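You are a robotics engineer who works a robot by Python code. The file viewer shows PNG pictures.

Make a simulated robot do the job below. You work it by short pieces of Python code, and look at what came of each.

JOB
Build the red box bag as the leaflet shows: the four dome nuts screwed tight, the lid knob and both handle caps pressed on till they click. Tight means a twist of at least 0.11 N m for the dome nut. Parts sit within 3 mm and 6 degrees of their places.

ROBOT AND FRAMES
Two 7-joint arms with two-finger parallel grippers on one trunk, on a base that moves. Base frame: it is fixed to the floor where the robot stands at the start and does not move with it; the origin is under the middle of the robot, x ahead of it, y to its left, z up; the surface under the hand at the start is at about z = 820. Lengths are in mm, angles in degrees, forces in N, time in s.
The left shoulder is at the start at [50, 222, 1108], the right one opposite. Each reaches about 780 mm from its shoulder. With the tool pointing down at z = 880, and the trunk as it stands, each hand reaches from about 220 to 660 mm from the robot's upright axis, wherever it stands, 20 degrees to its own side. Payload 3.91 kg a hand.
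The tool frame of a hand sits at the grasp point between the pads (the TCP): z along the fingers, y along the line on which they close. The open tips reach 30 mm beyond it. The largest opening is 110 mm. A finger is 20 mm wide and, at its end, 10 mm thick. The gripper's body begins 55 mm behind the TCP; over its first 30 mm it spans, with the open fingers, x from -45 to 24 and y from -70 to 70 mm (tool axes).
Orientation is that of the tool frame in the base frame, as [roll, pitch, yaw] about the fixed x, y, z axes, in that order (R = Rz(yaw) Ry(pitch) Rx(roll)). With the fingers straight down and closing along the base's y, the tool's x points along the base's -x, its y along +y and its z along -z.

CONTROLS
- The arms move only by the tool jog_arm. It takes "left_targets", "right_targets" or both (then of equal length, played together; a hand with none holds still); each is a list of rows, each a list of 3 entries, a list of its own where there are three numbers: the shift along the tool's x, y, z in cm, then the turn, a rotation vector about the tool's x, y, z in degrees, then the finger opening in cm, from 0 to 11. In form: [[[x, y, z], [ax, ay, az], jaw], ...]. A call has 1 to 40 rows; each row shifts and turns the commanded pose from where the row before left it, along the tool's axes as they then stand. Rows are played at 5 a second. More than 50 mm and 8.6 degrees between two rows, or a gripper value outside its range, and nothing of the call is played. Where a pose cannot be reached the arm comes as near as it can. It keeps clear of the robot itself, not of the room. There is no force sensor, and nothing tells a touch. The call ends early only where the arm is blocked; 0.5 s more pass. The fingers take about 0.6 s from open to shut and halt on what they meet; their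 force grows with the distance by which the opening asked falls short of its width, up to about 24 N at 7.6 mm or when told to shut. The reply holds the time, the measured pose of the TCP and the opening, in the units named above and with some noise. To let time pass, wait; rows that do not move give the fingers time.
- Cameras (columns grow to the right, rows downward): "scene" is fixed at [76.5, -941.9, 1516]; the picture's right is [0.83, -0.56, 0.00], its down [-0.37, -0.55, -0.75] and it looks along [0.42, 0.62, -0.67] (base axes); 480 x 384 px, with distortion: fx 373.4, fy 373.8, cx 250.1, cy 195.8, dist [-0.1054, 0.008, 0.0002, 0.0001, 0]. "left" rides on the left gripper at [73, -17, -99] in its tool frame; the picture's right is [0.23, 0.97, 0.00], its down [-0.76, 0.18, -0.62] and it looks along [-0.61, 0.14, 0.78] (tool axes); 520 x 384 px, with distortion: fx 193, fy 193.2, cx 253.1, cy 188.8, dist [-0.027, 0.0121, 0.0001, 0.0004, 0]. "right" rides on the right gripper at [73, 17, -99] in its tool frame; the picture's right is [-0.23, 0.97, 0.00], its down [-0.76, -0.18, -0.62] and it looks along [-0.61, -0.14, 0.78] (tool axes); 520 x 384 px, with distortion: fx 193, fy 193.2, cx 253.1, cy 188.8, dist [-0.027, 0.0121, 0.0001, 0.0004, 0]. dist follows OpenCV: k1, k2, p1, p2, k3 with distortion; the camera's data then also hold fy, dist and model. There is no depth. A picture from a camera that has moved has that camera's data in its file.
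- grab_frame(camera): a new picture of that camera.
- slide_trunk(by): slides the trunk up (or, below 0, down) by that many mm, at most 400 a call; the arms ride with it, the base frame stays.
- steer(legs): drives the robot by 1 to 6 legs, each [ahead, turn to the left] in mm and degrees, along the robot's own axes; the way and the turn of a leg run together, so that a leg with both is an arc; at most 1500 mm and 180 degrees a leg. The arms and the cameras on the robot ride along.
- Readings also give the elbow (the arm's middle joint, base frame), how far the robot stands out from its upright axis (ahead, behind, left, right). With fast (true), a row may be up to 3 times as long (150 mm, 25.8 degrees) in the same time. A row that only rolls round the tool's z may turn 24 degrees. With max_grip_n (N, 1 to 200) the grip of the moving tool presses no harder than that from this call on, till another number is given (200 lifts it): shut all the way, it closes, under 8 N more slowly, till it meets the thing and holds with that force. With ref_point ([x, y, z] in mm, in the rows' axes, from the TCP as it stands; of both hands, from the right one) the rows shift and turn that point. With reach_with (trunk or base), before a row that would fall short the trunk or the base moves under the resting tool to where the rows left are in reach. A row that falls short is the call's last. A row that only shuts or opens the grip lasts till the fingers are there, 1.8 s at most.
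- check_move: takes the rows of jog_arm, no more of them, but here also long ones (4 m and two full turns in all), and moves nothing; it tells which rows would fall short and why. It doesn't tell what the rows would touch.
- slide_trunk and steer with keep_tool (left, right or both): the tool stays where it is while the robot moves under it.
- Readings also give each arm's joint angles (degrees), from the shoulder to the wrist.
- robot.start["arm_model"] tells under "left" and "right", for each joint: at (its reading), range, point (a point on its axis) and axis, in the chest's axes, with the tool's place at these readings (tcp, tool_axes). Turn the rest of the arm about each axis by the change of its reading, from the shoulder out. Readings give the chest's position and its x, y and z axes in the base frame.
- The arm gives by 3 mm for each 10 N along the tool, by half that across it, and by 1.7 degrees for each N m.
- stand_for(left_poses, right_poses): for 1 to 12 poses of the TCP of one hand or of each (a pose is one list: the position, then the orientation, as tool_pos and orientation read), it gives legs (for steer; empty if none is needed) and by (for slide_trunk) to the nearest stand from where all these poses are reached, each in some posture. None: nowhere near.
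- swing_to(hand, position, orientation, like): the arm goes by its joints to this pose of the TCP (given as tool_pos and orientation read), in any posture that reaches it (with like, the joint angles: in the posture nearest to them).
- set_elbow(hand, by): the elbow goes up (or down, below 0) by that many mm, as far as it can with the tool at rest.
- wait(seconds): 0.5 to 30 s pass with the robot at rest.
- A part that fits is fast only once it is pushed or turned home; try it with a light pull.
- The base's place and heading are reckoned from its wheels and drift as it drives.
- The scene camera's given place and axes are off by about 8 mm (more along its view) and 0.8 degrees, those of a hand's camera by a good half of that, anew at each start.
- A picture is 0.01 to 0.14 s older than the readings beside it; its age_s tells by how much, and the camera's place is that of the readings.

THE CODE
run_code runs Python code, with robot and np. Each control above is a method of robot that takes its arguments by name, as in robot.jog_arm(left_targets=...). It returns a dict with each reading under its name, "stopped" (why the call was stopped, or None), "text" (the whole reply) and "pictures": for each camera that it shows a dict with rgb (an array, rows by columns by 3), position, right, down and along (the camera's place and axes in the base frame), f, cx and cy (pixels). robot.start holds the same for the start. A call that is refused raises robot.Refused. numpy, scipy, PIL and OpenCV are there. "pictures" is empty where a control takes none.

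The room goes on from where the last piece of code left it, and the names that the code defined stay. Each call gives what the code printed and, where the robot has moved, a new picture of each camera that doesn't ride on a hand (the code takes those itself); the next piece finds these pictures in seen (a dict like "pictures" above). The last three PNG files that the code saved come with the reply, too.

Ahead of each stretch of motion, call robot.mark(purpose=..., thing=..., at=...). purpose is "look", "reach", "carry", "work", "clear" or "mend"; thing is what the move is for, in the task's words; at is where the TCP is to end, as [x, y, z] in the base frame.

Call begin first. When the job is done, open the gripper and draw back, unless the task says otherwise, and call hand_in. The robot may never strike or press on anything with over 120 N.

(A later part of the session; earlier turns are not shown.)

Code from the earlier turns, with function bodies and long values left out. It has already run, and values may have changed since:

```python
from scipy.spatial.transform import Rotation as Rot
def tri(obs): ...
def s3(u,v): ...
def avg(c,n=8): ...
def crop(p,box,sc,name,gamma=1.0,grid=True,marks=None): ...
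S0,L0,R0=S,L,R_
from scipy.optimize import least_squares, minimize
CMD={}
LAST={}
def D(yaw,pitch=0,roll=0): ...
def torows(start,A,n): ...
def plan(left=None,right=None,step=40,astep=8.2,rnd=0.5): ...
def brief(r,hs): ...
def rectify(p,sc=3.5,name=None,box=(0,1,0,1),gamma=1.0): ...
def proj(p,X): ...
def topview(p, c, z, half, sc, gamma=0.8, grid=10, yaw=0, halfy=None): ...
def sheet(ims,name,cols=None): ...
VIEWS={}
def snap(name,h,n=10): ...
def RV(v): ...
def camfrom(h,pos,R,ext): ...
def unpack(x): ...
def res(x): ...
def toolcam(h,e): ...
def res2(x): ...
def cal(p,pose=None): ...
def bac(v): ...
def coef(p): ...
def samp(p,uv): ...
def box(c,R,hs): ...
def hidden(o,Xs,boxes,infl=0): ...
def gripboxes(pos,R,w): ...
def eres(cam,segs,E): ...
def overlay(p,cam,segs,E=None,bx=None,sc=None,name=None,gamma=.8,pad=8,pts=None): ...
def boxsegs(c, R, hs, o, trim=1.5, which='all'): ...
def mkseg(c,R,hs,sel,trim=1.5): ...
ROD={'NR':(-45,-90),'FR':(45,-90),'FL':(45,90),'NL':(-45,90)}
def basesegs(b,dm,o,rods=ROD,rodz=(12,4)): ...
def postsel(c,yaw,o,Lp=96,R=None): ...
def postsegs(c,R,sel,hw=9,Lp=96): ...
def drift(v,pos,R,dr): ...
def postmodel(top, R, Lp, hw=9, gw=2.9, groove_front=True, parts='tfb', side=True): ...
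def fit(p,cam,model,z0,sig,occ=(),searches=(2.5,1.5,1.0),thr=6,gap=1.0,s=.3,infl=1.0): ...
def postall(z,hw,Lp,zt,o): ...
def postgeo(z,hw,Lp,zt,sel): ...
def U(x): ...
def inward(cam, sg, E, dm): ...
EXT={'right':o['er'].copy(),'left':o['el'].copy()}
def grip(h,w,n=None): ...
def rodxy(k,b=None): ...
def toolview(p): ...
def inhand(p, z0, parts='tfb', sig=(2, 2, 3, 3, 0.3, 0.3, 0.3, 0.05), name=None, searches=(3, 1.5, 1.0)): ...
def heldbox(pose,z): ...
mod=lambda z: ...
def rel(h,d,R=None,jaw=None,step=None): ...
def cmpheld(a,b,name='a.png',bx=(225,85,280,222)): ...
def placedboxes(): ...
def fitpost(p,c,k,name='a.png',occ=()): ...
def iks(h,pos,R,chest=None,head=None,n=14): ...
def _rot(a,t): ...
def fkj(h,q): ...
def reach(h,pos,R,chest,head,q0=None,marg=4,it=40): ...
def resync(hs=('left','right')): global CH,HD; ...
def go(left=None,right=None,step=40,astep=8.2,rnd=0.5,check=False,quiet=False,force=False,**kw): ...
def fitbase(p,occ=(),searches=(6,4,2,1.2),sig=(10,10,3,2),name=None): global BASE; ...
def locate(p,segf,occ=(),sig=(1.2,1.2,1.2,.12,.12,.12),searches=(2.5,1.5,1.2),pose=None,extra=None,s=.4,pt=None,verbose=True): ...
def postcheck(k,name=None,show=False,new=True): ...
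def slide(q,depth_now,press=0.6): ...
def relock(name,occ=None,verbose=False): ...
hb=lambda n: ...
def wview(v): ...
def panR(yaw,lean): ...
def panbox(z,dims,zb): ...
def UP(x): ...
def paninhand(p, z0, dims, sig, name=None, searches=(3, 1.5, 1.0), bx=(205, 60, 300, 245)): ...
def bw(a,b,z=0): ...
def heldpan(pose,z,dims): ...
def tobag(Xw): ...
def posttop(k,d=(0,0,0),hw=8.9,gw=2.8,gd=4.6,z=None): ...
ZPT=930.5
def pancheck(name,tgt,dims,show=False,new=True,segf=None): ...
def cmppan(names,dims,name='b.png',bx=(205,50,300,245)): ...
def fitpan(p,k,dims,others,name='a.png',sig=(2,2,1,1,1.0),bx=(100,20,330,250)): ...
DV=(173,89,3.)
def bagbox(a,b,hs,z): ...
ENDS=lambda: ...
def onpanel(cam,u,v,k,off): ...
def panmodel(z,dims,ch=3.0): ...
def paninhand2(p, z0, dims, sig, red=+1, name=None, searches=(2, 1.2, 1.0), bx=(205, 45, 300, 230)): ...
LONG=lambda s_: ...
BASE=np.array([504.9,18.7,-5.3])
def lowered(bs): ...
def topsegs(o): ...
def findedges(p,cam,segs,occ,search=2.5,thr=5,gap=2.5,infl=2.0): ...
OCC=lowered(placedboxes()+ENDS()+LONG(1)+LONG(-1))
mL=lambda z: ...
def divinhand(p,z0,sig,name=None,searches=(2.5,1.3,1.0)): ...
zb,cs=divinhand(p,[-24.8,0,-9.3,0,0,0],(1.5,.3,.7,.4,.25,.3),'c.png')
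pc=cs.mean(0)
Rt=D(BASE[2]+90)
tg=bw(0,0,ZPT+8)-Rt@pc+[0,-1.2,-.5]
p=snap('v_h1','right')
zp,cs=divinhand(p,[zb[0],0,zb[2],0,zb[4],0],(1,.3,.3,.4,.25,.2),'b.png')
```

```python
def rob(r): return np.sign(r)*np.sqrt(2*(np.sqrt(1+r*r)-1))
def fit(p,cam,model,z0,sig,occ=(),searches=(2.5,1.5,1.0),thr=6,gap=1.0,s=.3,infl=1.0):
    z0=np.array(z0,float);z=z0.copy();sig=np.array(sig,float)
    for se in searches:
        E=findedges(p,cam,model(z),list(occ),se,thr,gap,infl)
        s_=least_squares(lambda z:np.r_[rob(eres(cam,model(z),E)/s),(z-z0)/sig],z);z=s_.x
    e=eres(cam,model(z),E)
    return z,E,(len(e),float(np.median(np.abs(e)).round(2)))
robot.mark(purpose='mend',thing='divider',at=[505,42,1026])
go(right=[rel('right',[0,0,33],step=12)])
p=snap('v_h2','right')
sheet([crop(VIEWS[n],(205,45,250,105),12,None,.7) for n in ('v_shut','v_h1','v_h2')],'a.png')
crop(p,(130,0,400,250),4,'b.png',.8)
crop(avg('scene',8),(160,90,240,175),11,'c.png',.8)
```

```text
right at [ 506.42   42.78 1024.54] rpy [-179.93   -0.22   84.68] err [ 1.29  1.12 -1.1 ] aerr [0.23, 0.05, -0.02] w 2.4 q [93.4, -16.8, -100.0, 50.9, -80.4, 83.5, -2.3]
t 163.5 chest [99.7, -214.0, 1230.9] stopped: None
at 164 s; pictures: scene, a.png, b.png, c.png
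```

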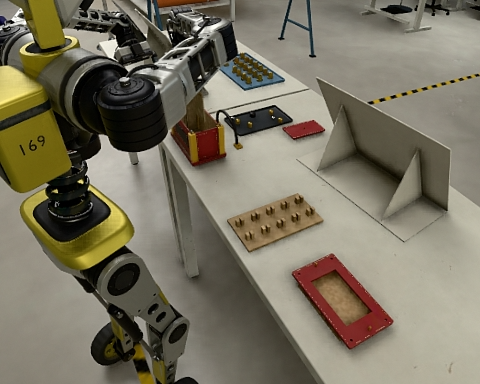

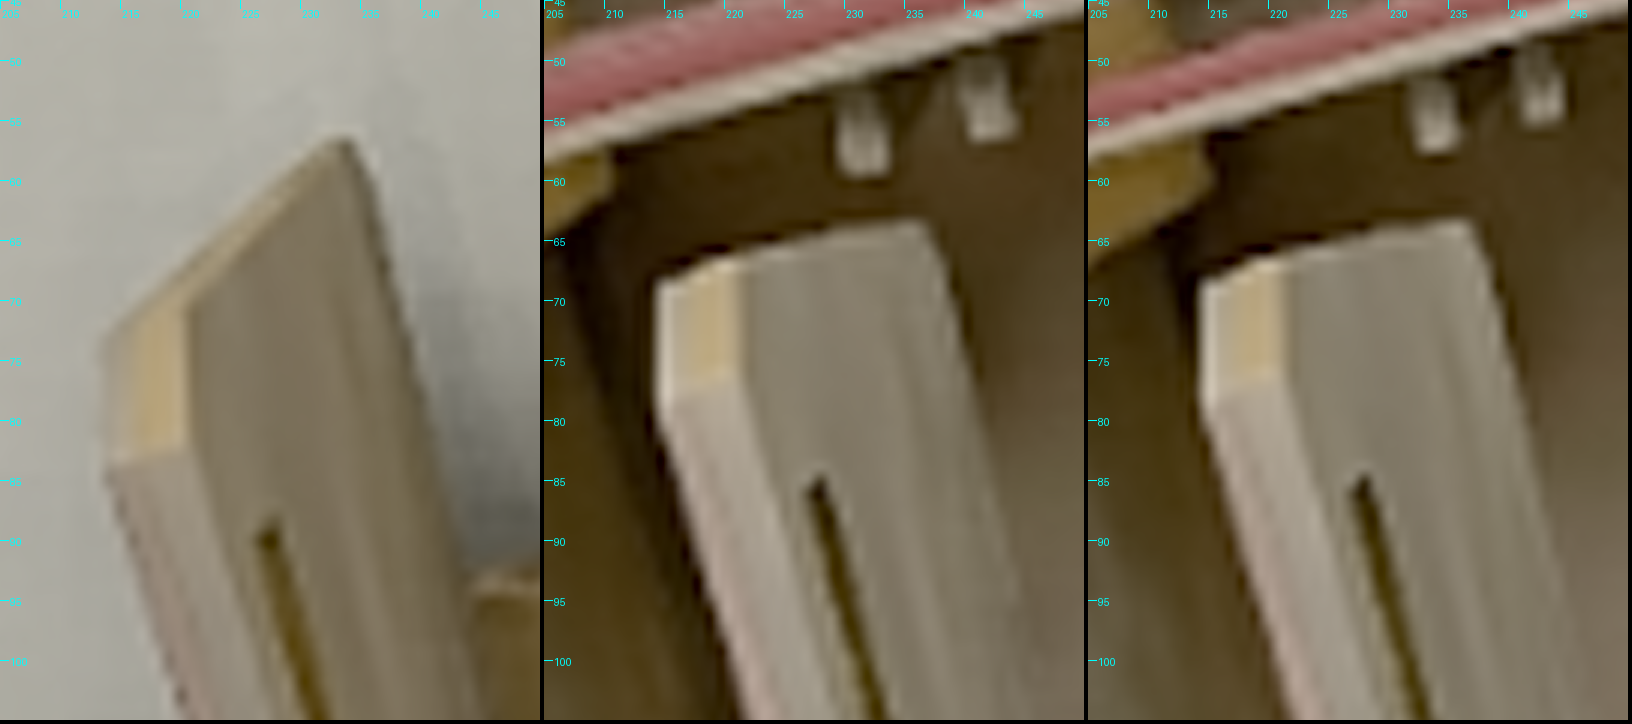

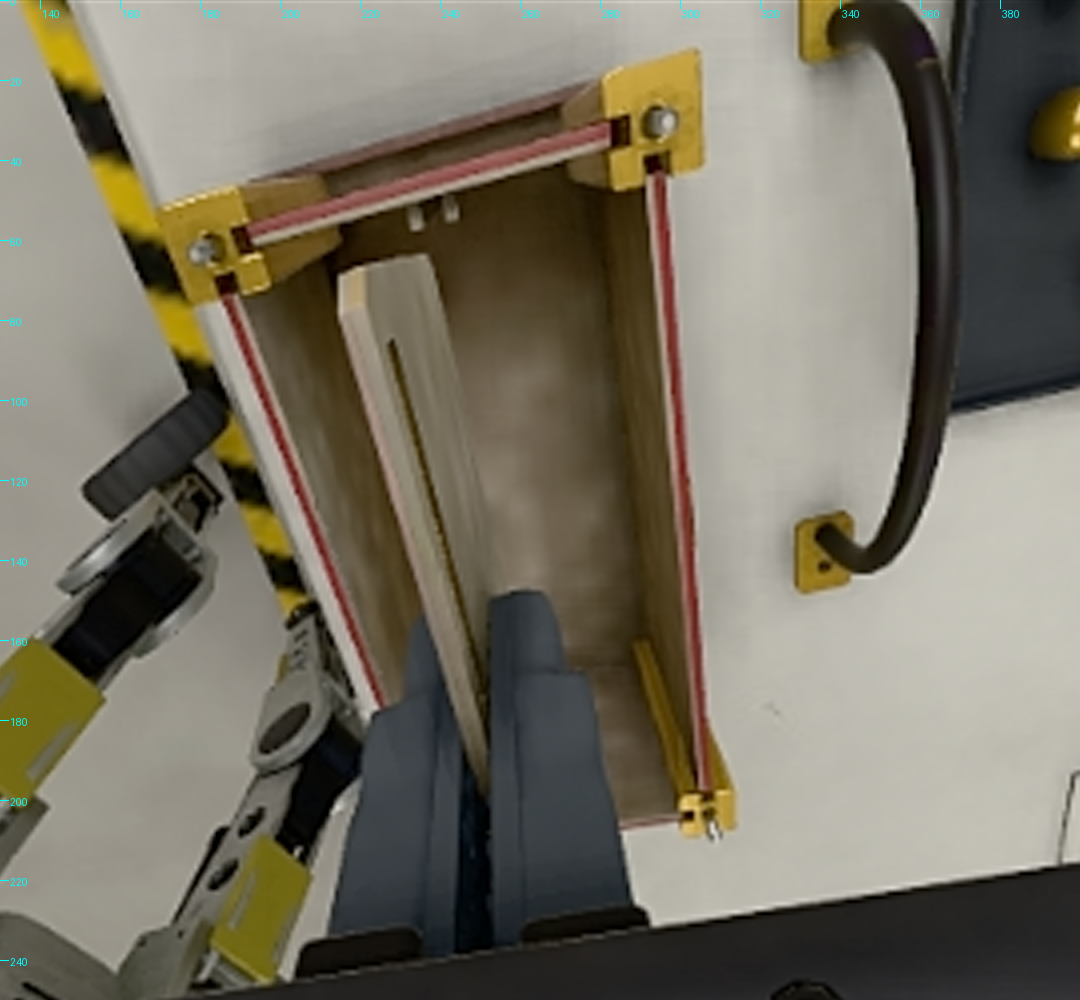

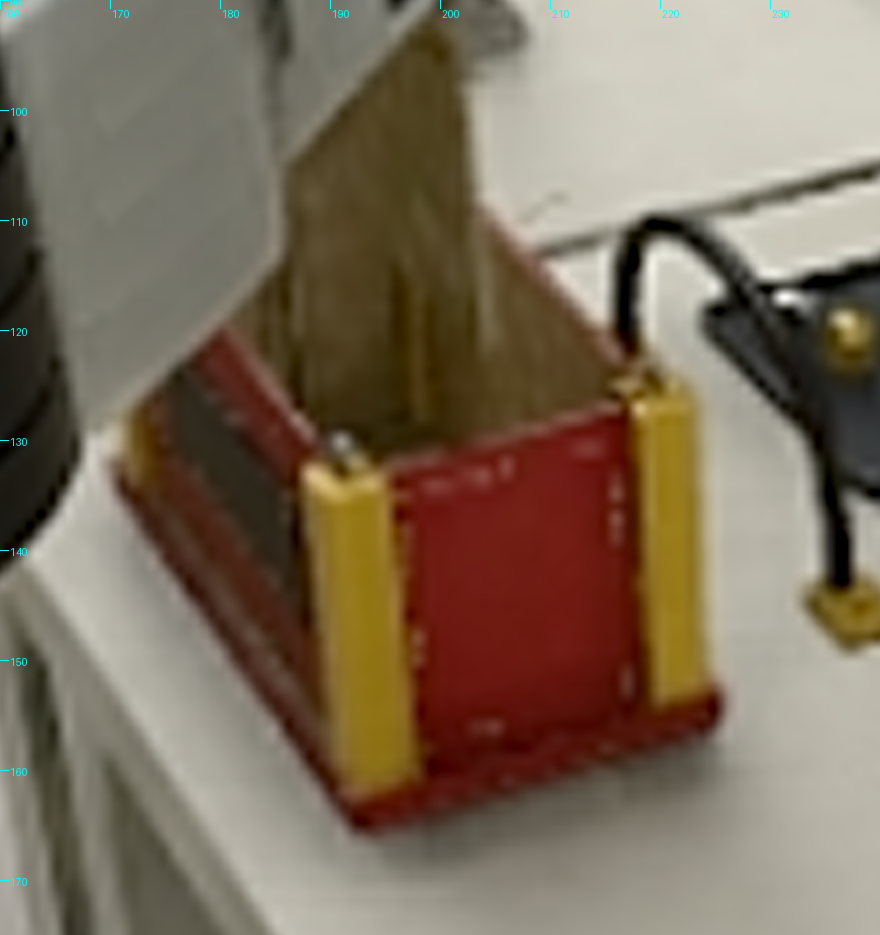

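```python
tc=toolcam('right',EXT['right'])
def divpts(z,t,ch,zi):
    h=DV[0]/2;R=RV(z[3:6]);return np.array([z[:3]+R@v for v in np.array([[h-ch,-t,0],[h-ch,t,0],[h,-t,ch],[h,t,ch],[h,t,DV[1]-ch],[h-zi[0],t,zi[1]]])])
o1=np.array([(214,84.2),(220.7,83.1),(213.6,73.2),(220.7,71),(234,56.5),(227.3,89.6)]);o2=np.array([(214.6,78.8),(221.7,77.1),(214.6,68.6),(221.7,66.5),(236.8,63.5),(227.8,85.8)])
def f(x):
    a=x[:6];b=np.array([x[6],x[1],x[7],x[3],x[8],x[5]])
    return np.r_[((proj(tc,divpts(a,x[9],x[10],x[11:13]))-o1)/.3).ravel(),((proj(tc,divpts(b,x[9],x[10],x[11:13]))-o2)/.3).ravel(),(a-[-24.8,0,-9.3,0,0,0])/[2,.15,.7,.2,.2,.2],(x[9]-1.3)/.2,(x[10]-3)/.3,(x[11:13]-[7,6])/3]
s_=least_squares(f,np.r_[-24.8,0,-9.3,0,0,0,-24.8,-12,-5,1.3,3,7,6]);xx=s_.x;print(xx,np.sqrt(np.diag(np.linalg.inv(s_.jac.T@s_.jac))),np.abs(s_.fun).max())
zv=np.array([xx[6],xx[1],xx[7],xx[3],xx[8],xx[5]])
def divmodel(z,t=1.3,ch=3.05):
    h=DV[0]/2;Hp=DV[1];R=RV(z[3:6]);W_=lambda *v:z[:3]+R@np.array(v,float)
    return [(W_(h-ch-1,-t,0),W_(38,-t,0),'e'),(W_(h,-t,ch+1),W_(h,-t,15),'e'),(W_(h,t,20),W_(h,t,Hp-ch-2),'e'),(W_(h-ch,-t+.4,0),W_(h-ch,t-.4,0),'e'),(W_(h-ch-1,t,Hp),W_(10,t,Hp),'e')]
p=VIEWS['v_h2'];z2,E,st=fit(p,toolview(p),divmodel,zv,(.5,.15,.7,.25,.3,.2),gripboxes(np.zeros(3),np.eye(3),3.5),searches=(1.2,1),thr=5,s=.8,infl=.5);print(z2,st)
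overlay(p,toolview(p),divmodel(z2),E,bx=(200,45,280,200),sc=7,name='a.png')
q=locate(p,topsegs,OCC+[heldpan(p['cmd'],[-24,1,-12,0,0,0,2],DV)])
h=DV[0]/2;cor=lambda z:np.array([z[:3]+RV(z[3:6])@v for v in np.array([[h,0,DV[1]],[-h,0,DV[1]],[-h,0,0],[h,0,0]])])
Xw=q['pose'][0]+cor(z2)@q['pose'][1].T;print(tobag(Xw))
Sc=avg('scene',10);cs_=dict(Sc)
tp=[bw(*ROD[k],ZPT) for k in ('NR','FR')];du=np.mean(np.array([(191.2,132.8),(219.7,125.8)])-proj(Sc,tp),0);cs_['cx']+=du[0];cs_['cy']+=du[1]
overlay(Sc,cs_,[(Xw[i],Xw[(i+1)%4],'e') for i in range(4)]+posttop('NR')+posttop('FR'),bx=(170,85,235,145),sc=14,name='b.png')
```

```text
[-25.17  -0.08  -9.44   0.27   0.04  -0.03 -23.72 -10.4   -4.04   1.4    3.39   7.49   8.6 ] [0.07 0.14 0.64 0.1  0.11 0.11 0.08 0.79 0.14 0.04 0.07 0.13 0.67] 3.168514560895896
[-23.68  -0.26 -11.41  -0.04  -3.75  -0.06] (183, 0.1)
loc right pose-cmd [0.43 1.1  1.47] [-0.13  0.33 -0.05] n 218 med 0.2 bias 0.09 sd [0.39 0.11 0.15 0.04 0.21 0.04 0.06]
[[  -2.27   80.6   943.91]
 [  -2.17  -92.    955.69]
 [  -1.72  -85.94 1044.49]
 [  -1.82   86.66 1032.7 ]]
at 164 s; pictures: a.png, b.png
```

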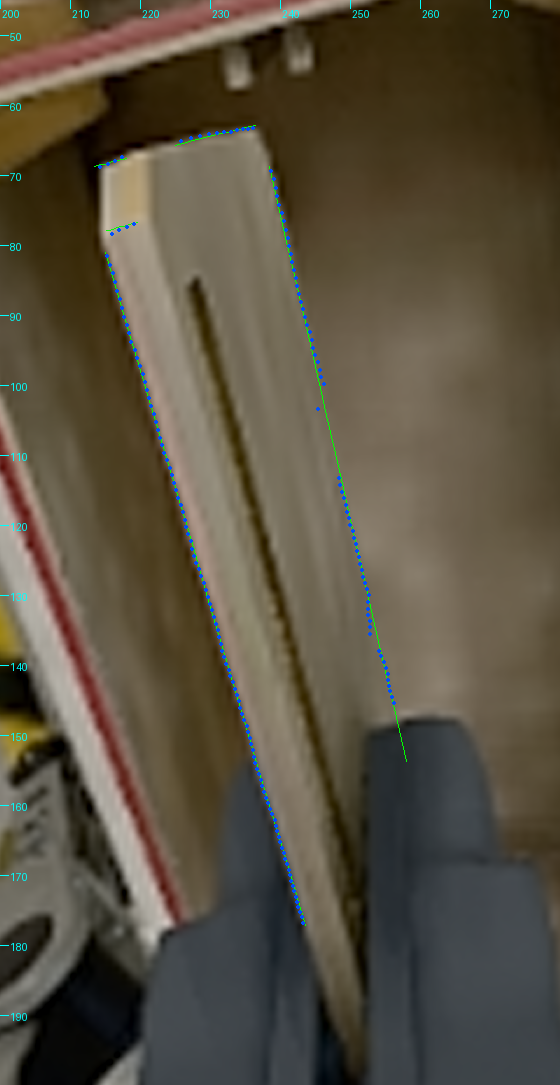

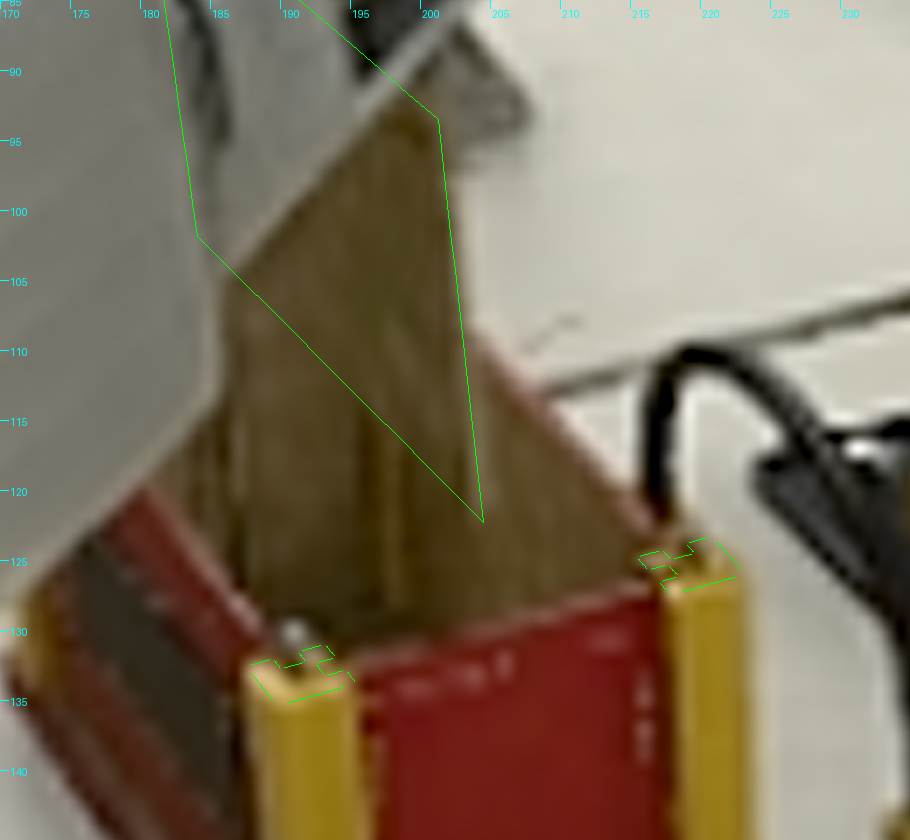

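```python
zv=np.array([-23.7,-.18,-11.1,.1,-3.88,-.05]);cs=cor(zv)[:2];zp=np.r_[zv[0],zv[1]+1.35,zv[2:6],2.7,3.05]
def aim(q,Rin,pin,Rgoal,pgoal,gain=1.0,h='right'):
    # command so that the held frame (Rin,pin in the tool) comes to (Rgoal,pgoal), given the located pose q
    pt,Rt=q['pose'];pc_,Rc=q['cmd'];dR=Rgoal@(Rt@Rin).T;Rn=dR@Rc
    dp=pgoal-(pt+Rt@pin);dp[:2]*=gain
    return pc_+Rc@pin+dp-Rn@pin,Rn
Rg=D(BASE[2]+90)
go(right=[aim(q,RV(zv[3:]),cs.mean(0),Rg,bw(.1,0,937),.9)+(None,4)],astep=1.5,rnd=0)
e,q=pancheck('v_h3',(.15,0),DV,False,segf=topsegs)
zz=np.array([.2,2.25,5.25,83.6,922.]);overlay(q,q,mL(zz),bx=(210,35,260,85),sc=16,name='a.png',pts=[q['pose'][0]+q['pose'][1]@c for c in cs])
```

```text
right at [ 507.48   40.88 1015.99] rpy [179.46  -4.09  84.56] err [ 0.74 -0.41  0.95] aerr [0.04, -0.12, -0.15] w 2.4 q [92.6, -13.3, -100.3, 57.0, -82.5, 78.2, 0.4]
t 164.5 chest [99.7, -214.2, 1230.9] stopped: None
loc right pose-cmd [-1.13  0.53  1.74] [-0.02 -0.03 -0.24] n 163 med 0.2 bias 0.45 sd [0.11 0.05 0.25]
corners [[-0.94, 85.39, 937.4], [-1.57, -87.61, 936.97]] to go (bag axes) [ 1.41  1.11 -6.69] tilt [0.35 0.14]
at 165 s; pictures: scene, a.png
```

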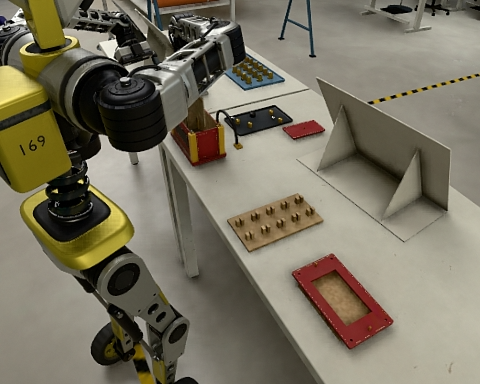

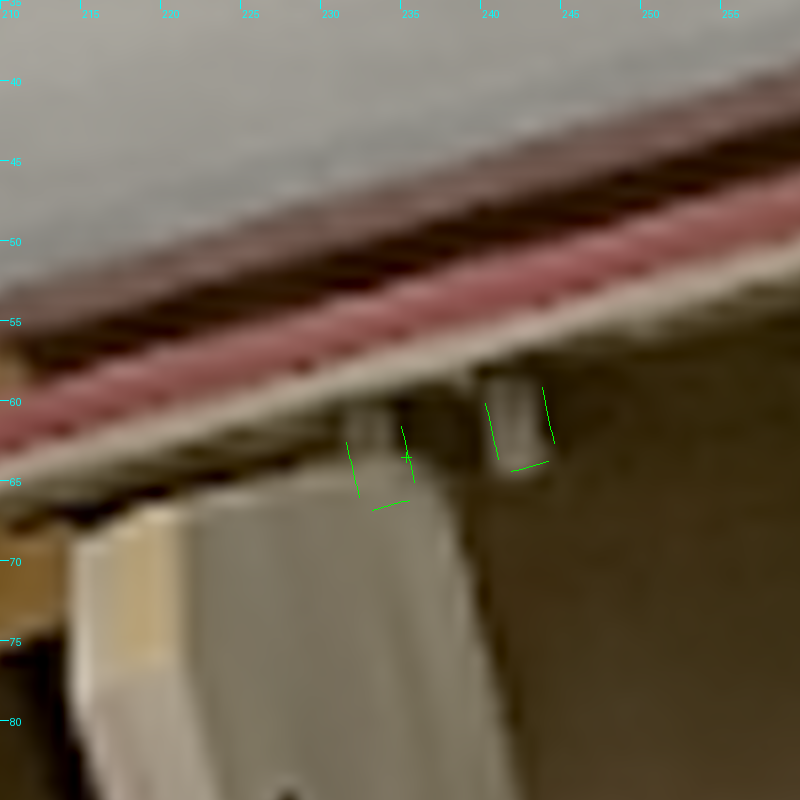

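```python
robot.mark(purpose='carry',thing='divider',at=[507,42,908])
w=aim(q,RV(zv[3:]),cs.mean(0),Rg,bw(0,0,933),.75)
go(right=[w+(None,2),(w[0]+[0,0,-8],w[1],None,2.5)],rnd=0)
e,q=pancheck('v_h4',(0,0),DV,False,segf=topsegs)
zz[0]=0;I=overlay(q,q,mL(zz),bx=(210,35,260,85),sc=16,name='a.png',pts=[q['pose'][0]+q['pose'][1]@c for c in cs])
```

```text
right at [ 508.59   41.87 1002.86] rpy [179.57  -4.06  84.75] err [ 0.42 -0.33  0.06] aerr [0.13, -0.37, -0.16] w 2.4 q [91.0, -14.0, -101.1, 55.4, -83.1, 77.2, -0.4]
t 166.0 chest [99.7, -214.1, 1230.9] stopped: None
loc right pose-cmd [-0.3   1.22 -0.13] [ 0.08 -0.38 -0.26] n 168 med 0.21 bias 0.3 sd [0.09 0.04 0.23]
corners [[0.96, 87.17, 923.29], [0.89, -85.83, 922.88]] to go (bag axes) [-0.92 -0.67  7.42] tilt [0.34 0.13]
at 166 s; pictures: scene, a.png
```

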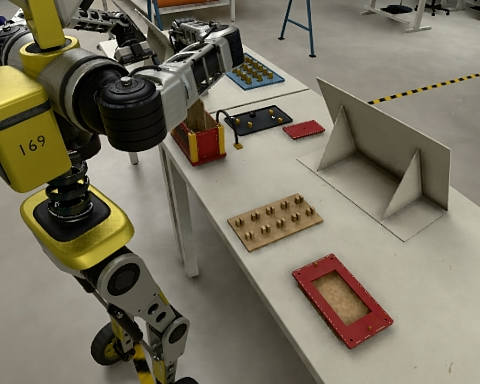

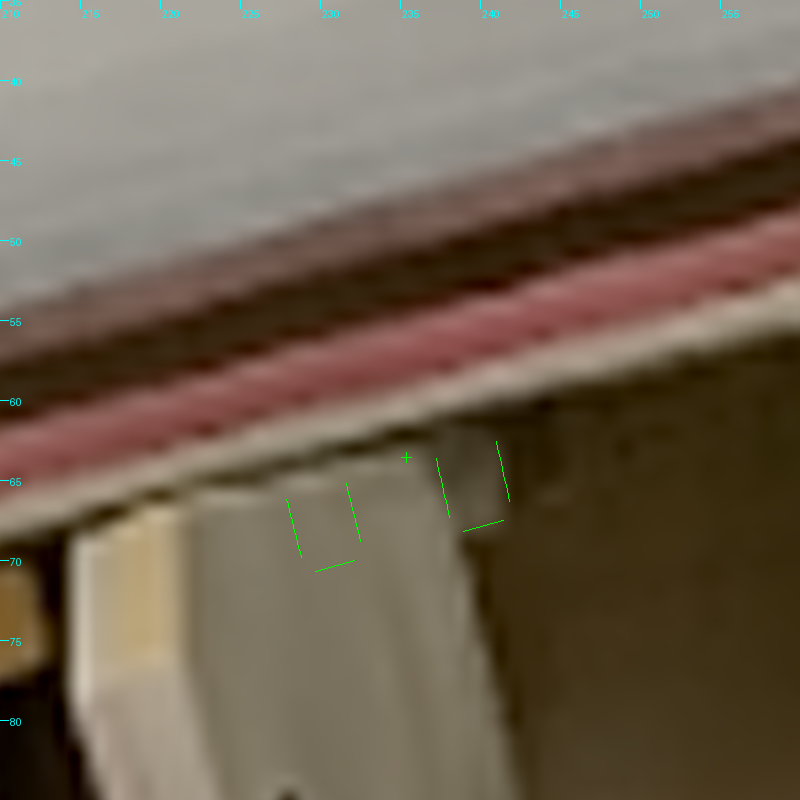

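```python
go(right=[rel('right',[-.55,-.25,0])],rnd=0)
e,q=pancheck('v_h5',(0,0),DV,False,segf=topsegs)
def cmpdiv(names,name='b.png'): sheet([overlay(VIEWS[n],toolview(VIEWS[n]),divmodel(zv),None,bx=(205,40,280,170),sc=7) for n in names],name)
if abs(e[0])<.5:
    go(right=[rel('right',[.4*e[0],.3*e[1],-6],step=1.5)],rnd=0)
    e,q=pancheck('v_h6',(0,0),DV,False,segf=topsegs);cmpdiv(['v_h5','v_h6'])
```

```text
right at [ 508.5    41.85 1002.96] rpy [179.56  -4.05  84.75] err [ 0.88 -0.09  0.17] aerr [0.12, -0.38, -0.17] w 2.4 q [91.0, -14.0, -101.1, 55.4, -83.1, 77.2, -0.4]
t 166.3 chest [99.7, -214.1, 1230.9] stopped: None
loc right pose-cmd [ 0.24  1.44 -0.16] [ 0.07 -0.39 -0.25] n 171 med 0.22 bias 0.28 sd [0.08 0.04 0.23]
corners [[0.95, 87.13, 923.24], [0.92, -85.87, 922.87]] to go (bag axes) [-0.93 -0.63  7.45] tilt [0.36 0.12]
at 166 s; pictures: scene
```

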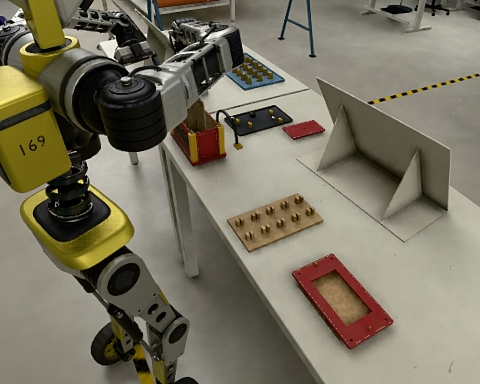

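```python
go(right=[rel('right',[-.4,-.2,-.4])],rnd=0)
e,q=pancheck('v_h5',(0,0),DV,False,segf=topsegs)
if abs(e[0])<.55:
    go(right=[rel('right',[.4*e[0],.3*e[1],-6],step=1.5)],rnd=0)
    e,q=pancheck('v_h6',(0,0),DV,False,segf=topsegs);cmpdiv(['v_h5','v_h6'])
```

```text
right at [ 508.79   41.56 1001.84] rpy [179.56  -3.98  84.65] err [ 1.58 -0.19 -0.55] aerr [0.05, -0.38, -0.26] w 2.4 q [91.1, -13.8, -101.1, 55.9, -83.2, 77.1, 0.0]
t 166.7 chest [99.7, -214.1, 1230.9] stopped: None
loc right pose-cmd [-0.36  1.08  0.11] [ 0.07 -0.47 -0.28] n 172 med 0.25 bias 0.27 sd [0.09 0.04 0.25]
corners [[0.15, 86.48, 923.11], [0.01, -86.52, 922.73]] to go (bag axes) [-0.08  0.02  7.58] tilt [0.43 0.13]
right at [507.47  42.86 995.05] rpy [179.63  -4.08  84.64] err [ 0.28  1.11 -1.35] aerr [0.16, -0.32, -0.27] w 2.4 q [90.4, -14.0, -101.6, 55.5, -83.5, 76.6, -0.2]
t 168.0 chest [99.7, -214.1, 1230.9] stopped: None
loc right pose-cmd [-0.29  1.17  0.19] [ 0.05 -0.4  -0.24] n 181 med 0.21 bias 0.26 sd [0.08 0.05 0.2 ]
corners [[0.04, 86.54, 917.17], [0.02, -86.46, 916.87]] to go (bag axes) [-0.03 -0.04 13.48] tilt [0.36 0.1 ]
at 168 s; pictures: scene, b.png
```

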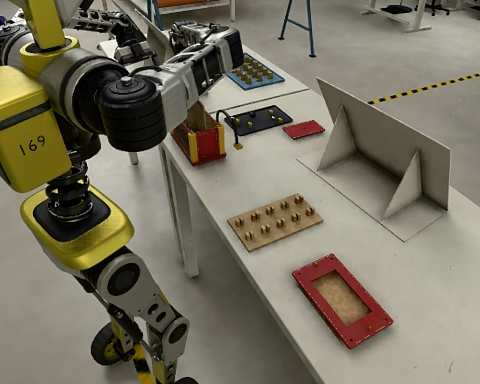

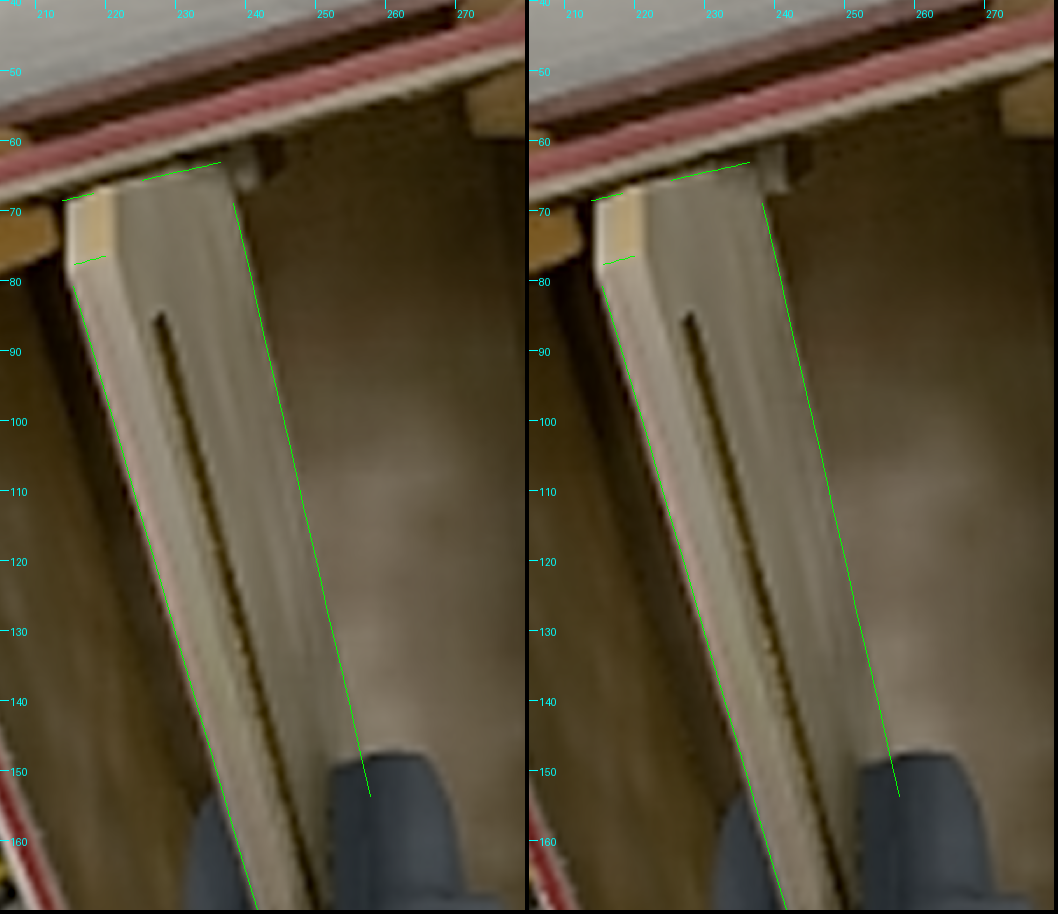

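```python
go(right=[rel('right',[0,0,-12],step=3)],rnd=0)
e,q=pancheck('v_h7',(0,0),DV,False,segf=topsegs)
ae=np.degrees(Rot.from_matrix(q['pose'][1]@CMD['right'][1].T).as_rotvec())
zchk,E,st=fit(VIEWS['v_h7'],toolview(VIEWS['v_h7']),divmodel,zv,(.5,.15,.5,.25,1,.2),gripboxes(np.zeros(3),np.eye(3),3.5),searches=(1.5,1),thr=5,s=.8,infl=.5);print(zchk,st)
cmpdiv(['v_h6','v_h7'])
```

```text
right at [507.74  42.47 984.6 ] rpy [179.52  -4.01  84.72] err [0.56 0.72 0.21] aerr [0.07, -0.42, -0.19] w 2.4 q [89.2, -14.1, -102.3, 55.1, -84.1, 75.6, -0.4]
t 169.2 chest [99.7, -214.1, 1230.9] stopped: None
loc right pose-cmd [0.15 0.83 1.09] [ 0.04 -0.43 -0.21] n 194 med 0.21 bias 0.23 sd [0.08 0.05 0.19]
corners [[0.53, 86.24, 906.06], [0.61, -86.76, 905.77]] to go (bag axes) [-0.57  0.26 24.58] tilt [0.4 0.1]
[-23.72  -0.26 -11.36  -0.06  -3.62  -0.06] (186, 0.1)
at 169 s; pictures: scene, b.png
```

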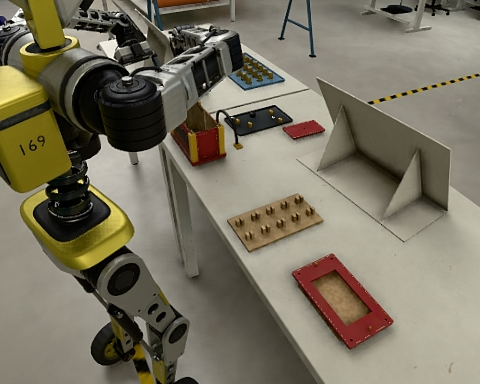

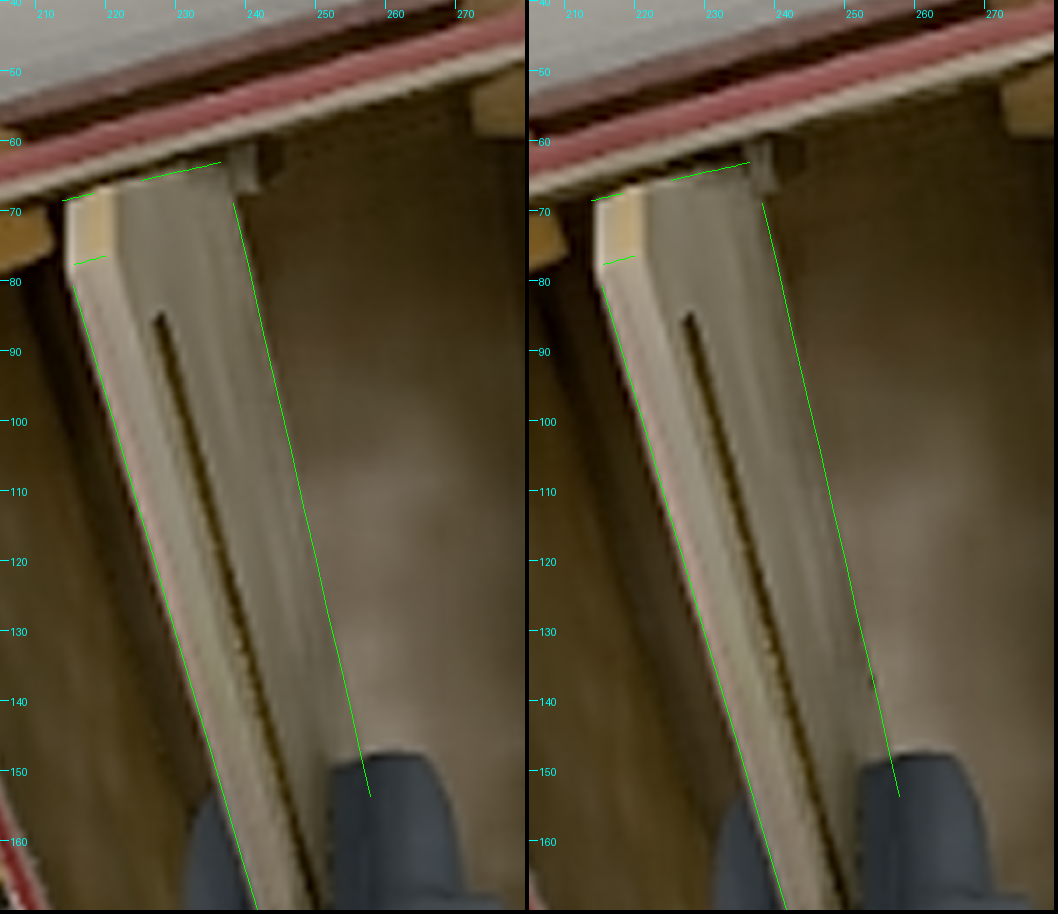

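```python
w=aim(q,RV(zv[3:]),cs.mean(0),Rg,bw(0,0,880),.6)
go(right=[w+(None,13),(w[0]+[0,0,-40],w[1],None,15),(w[0]+[0,0,-49.5],w[1],None,5)],rnd=.4)
p=snap('v_h8','right');print(LAST['right_tool_pos'],CMD['right'][0])
crop(p,(60,0,420,250),3.8,'a.png',.7);cmpdiv(['v_h7','v_h8'])
```

```text
right at [508.37  42.18 908.75] rpy [-179.85   -3.95   84.66] err [ 0.93  0.17 -0.18] aerr [0.13, -0.19, -0.18] w 2.4 q [80.2, -17.1, -106.6, 47.1, -87.2, 69.7, -4.1]
t 171.1 chest [99.6, -214.3, 1231.0] stopped: None
[508.1, 41.4, 909.9] [507.44  42.02 908.93]
at 171 s; pictures: scene, a.png, b.png
```

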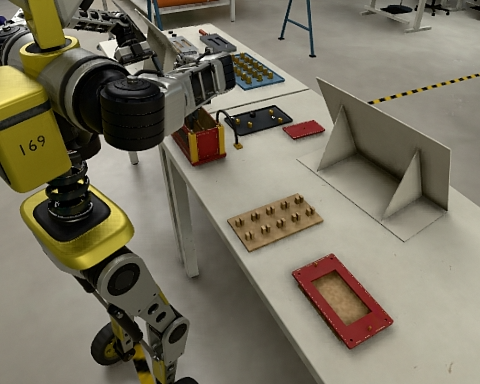

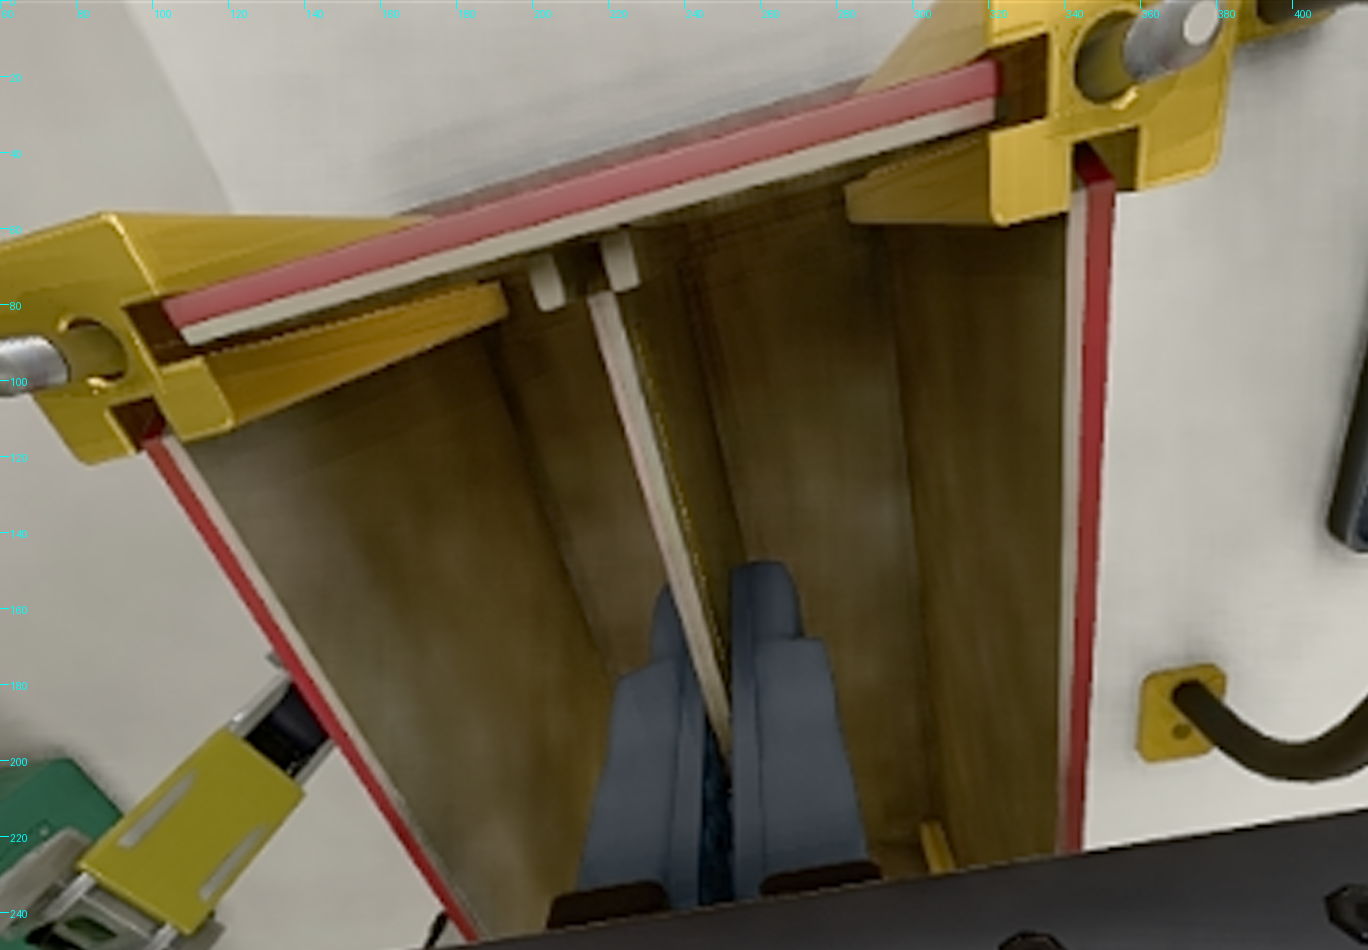

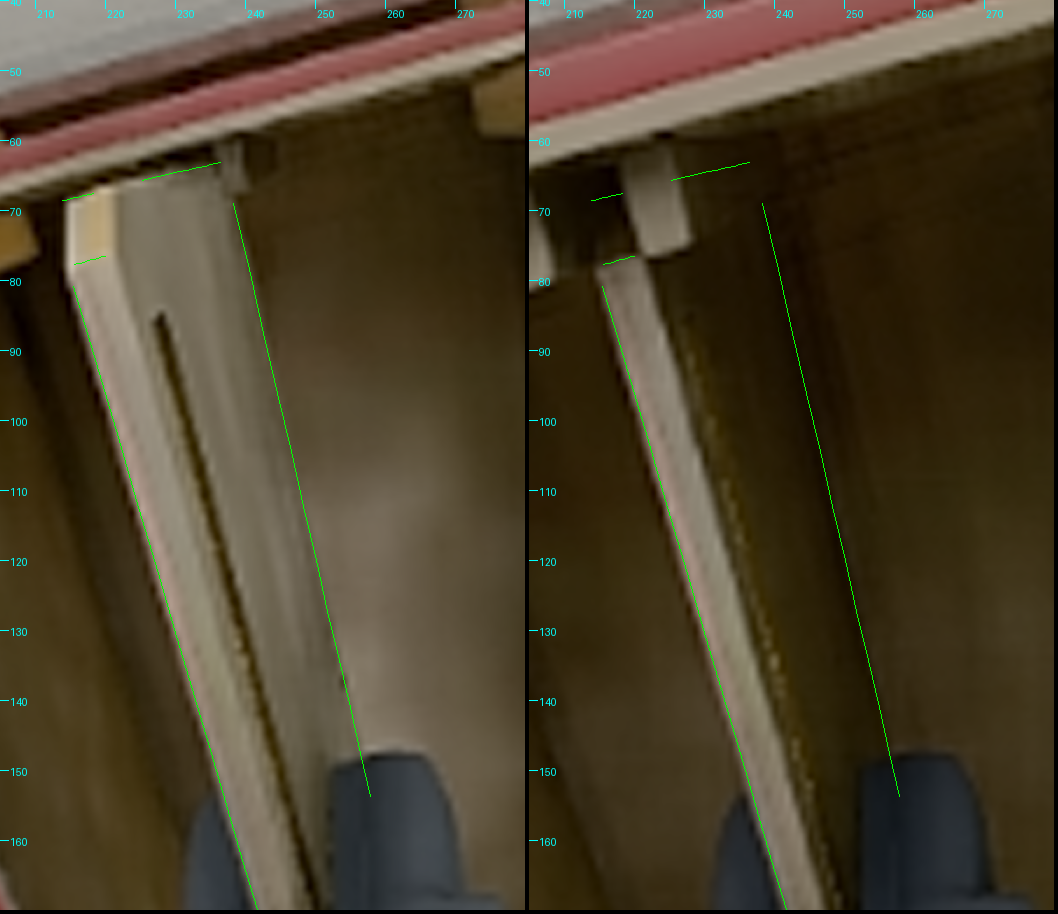

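```python
robot.mark(purpose='clear',thing='divider',at=[505,20,1005])
grip('right',22)
go(right=[rel('right',[0,0,66]),([503,5,1005],D(84.7))],step=30)
p=snap('v_up','right');crop(p,(120,0,420,250),4,'a.png',.7)
w0,w1=wview('R0'),wview('R1')
c4=lambda u,v:(60+u/4,40+v/4)
for n,a,b,s in [('c_nr',(123,422),(80,329),(1052,1040)),('c_nl',(376,385),(355,286),(877,818)),('c_fl',(446,517),(423,436),(998,760)),('c_fr',(228,545),(174,471),(1182,963)),('w_nr',(195,445),(153,355),(1040,978)),('w_nl',(343,424),(315,329),(932,843)),('w_fl',(386,500),(358,417),(1003,810)),('w_fr',(248,516),(205,437),(1115,936))]:
    print(n,tri([(w0,*s3(*a)),(w1,*c4(*b))]),tri([(w0,*s3(*a)),(w1,*c4(*b)),(S0,*s3(*s))])[0])
crop(avg('scene',12),(280,240,405,360),9,'b.png',.8)
crop(R0,(30,115,160,195),10,'c.png',.7)
```

```text
right at [508.19  41.43 909.16] rpy [-179.73   -3.97   84.68] err [ 0.75 -0.58  0.23] aerr [0.16, -0.08, -0.16] w 22.0 q [80.2, -16.9, -106.6, 47.3, -87.2, 69.7, -4.1]
t 171.6 chest [99.7, -214.1, 1230.9] stopped: None
right at [ 504.17    4.77 1004.68] rpy [-179.92   -0.04   84.68] err [ 1.17 -0.23 -0.32] aerr [0.05, 0.08, -0.02] w 22.0 q [92.6, -8.2, -101.5, 64.8, -82.4, 80.3, 2.8]
t 173.1 chest [99.7, -214.0, 1230.9] stopped: None
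c_nr (array([ 416.8 , -760.98,  838.01]), [0.9782819892570452, 0.9782819892570745]) [ 420.15 -774.6   826.57]
c_nl (array([ 436.89, -564.64,  828.8 ]), [0.6497262485129539, 0.6497262485129807]) [ 439.49 -569.09  823.17]
c_fl (array([ 543.57, -563.57,  846.56]), [0.010705707441787136, 0.010705707441930975]) [ 554.79 -579.82  823.58]
c_fr (array([ 529.41, -773.45,  837.73]), [0.61092666090106, 0.6109266609011292]) [ 535.   -787.12  826.18]
w_nr (array([ 445.04, -727.04,  835.23]), [0.7257729474839643, 0.7257729474840067]) [ 447.86 -737.64  825.22]
w_nl (array([ 456.54, -605.59,  832.36]), [0.1060390743808909, 0.10603907438091346]) [ 459.13 -611.39  825.28]
w_fl (array([ 519.48, -604.95,  843.17]), [0.3098774111021494, 0.3098774111022988]) [ 526.29 -618.9   824.84]
w_fr (array([ 505.98, -723.62,  845.94]), [0.7578821671850423, 0.7578821671849518]) [ 513.67 -744.87  825.68]
at 173 s; pictures: scene, a.png, b.png, c.png
```

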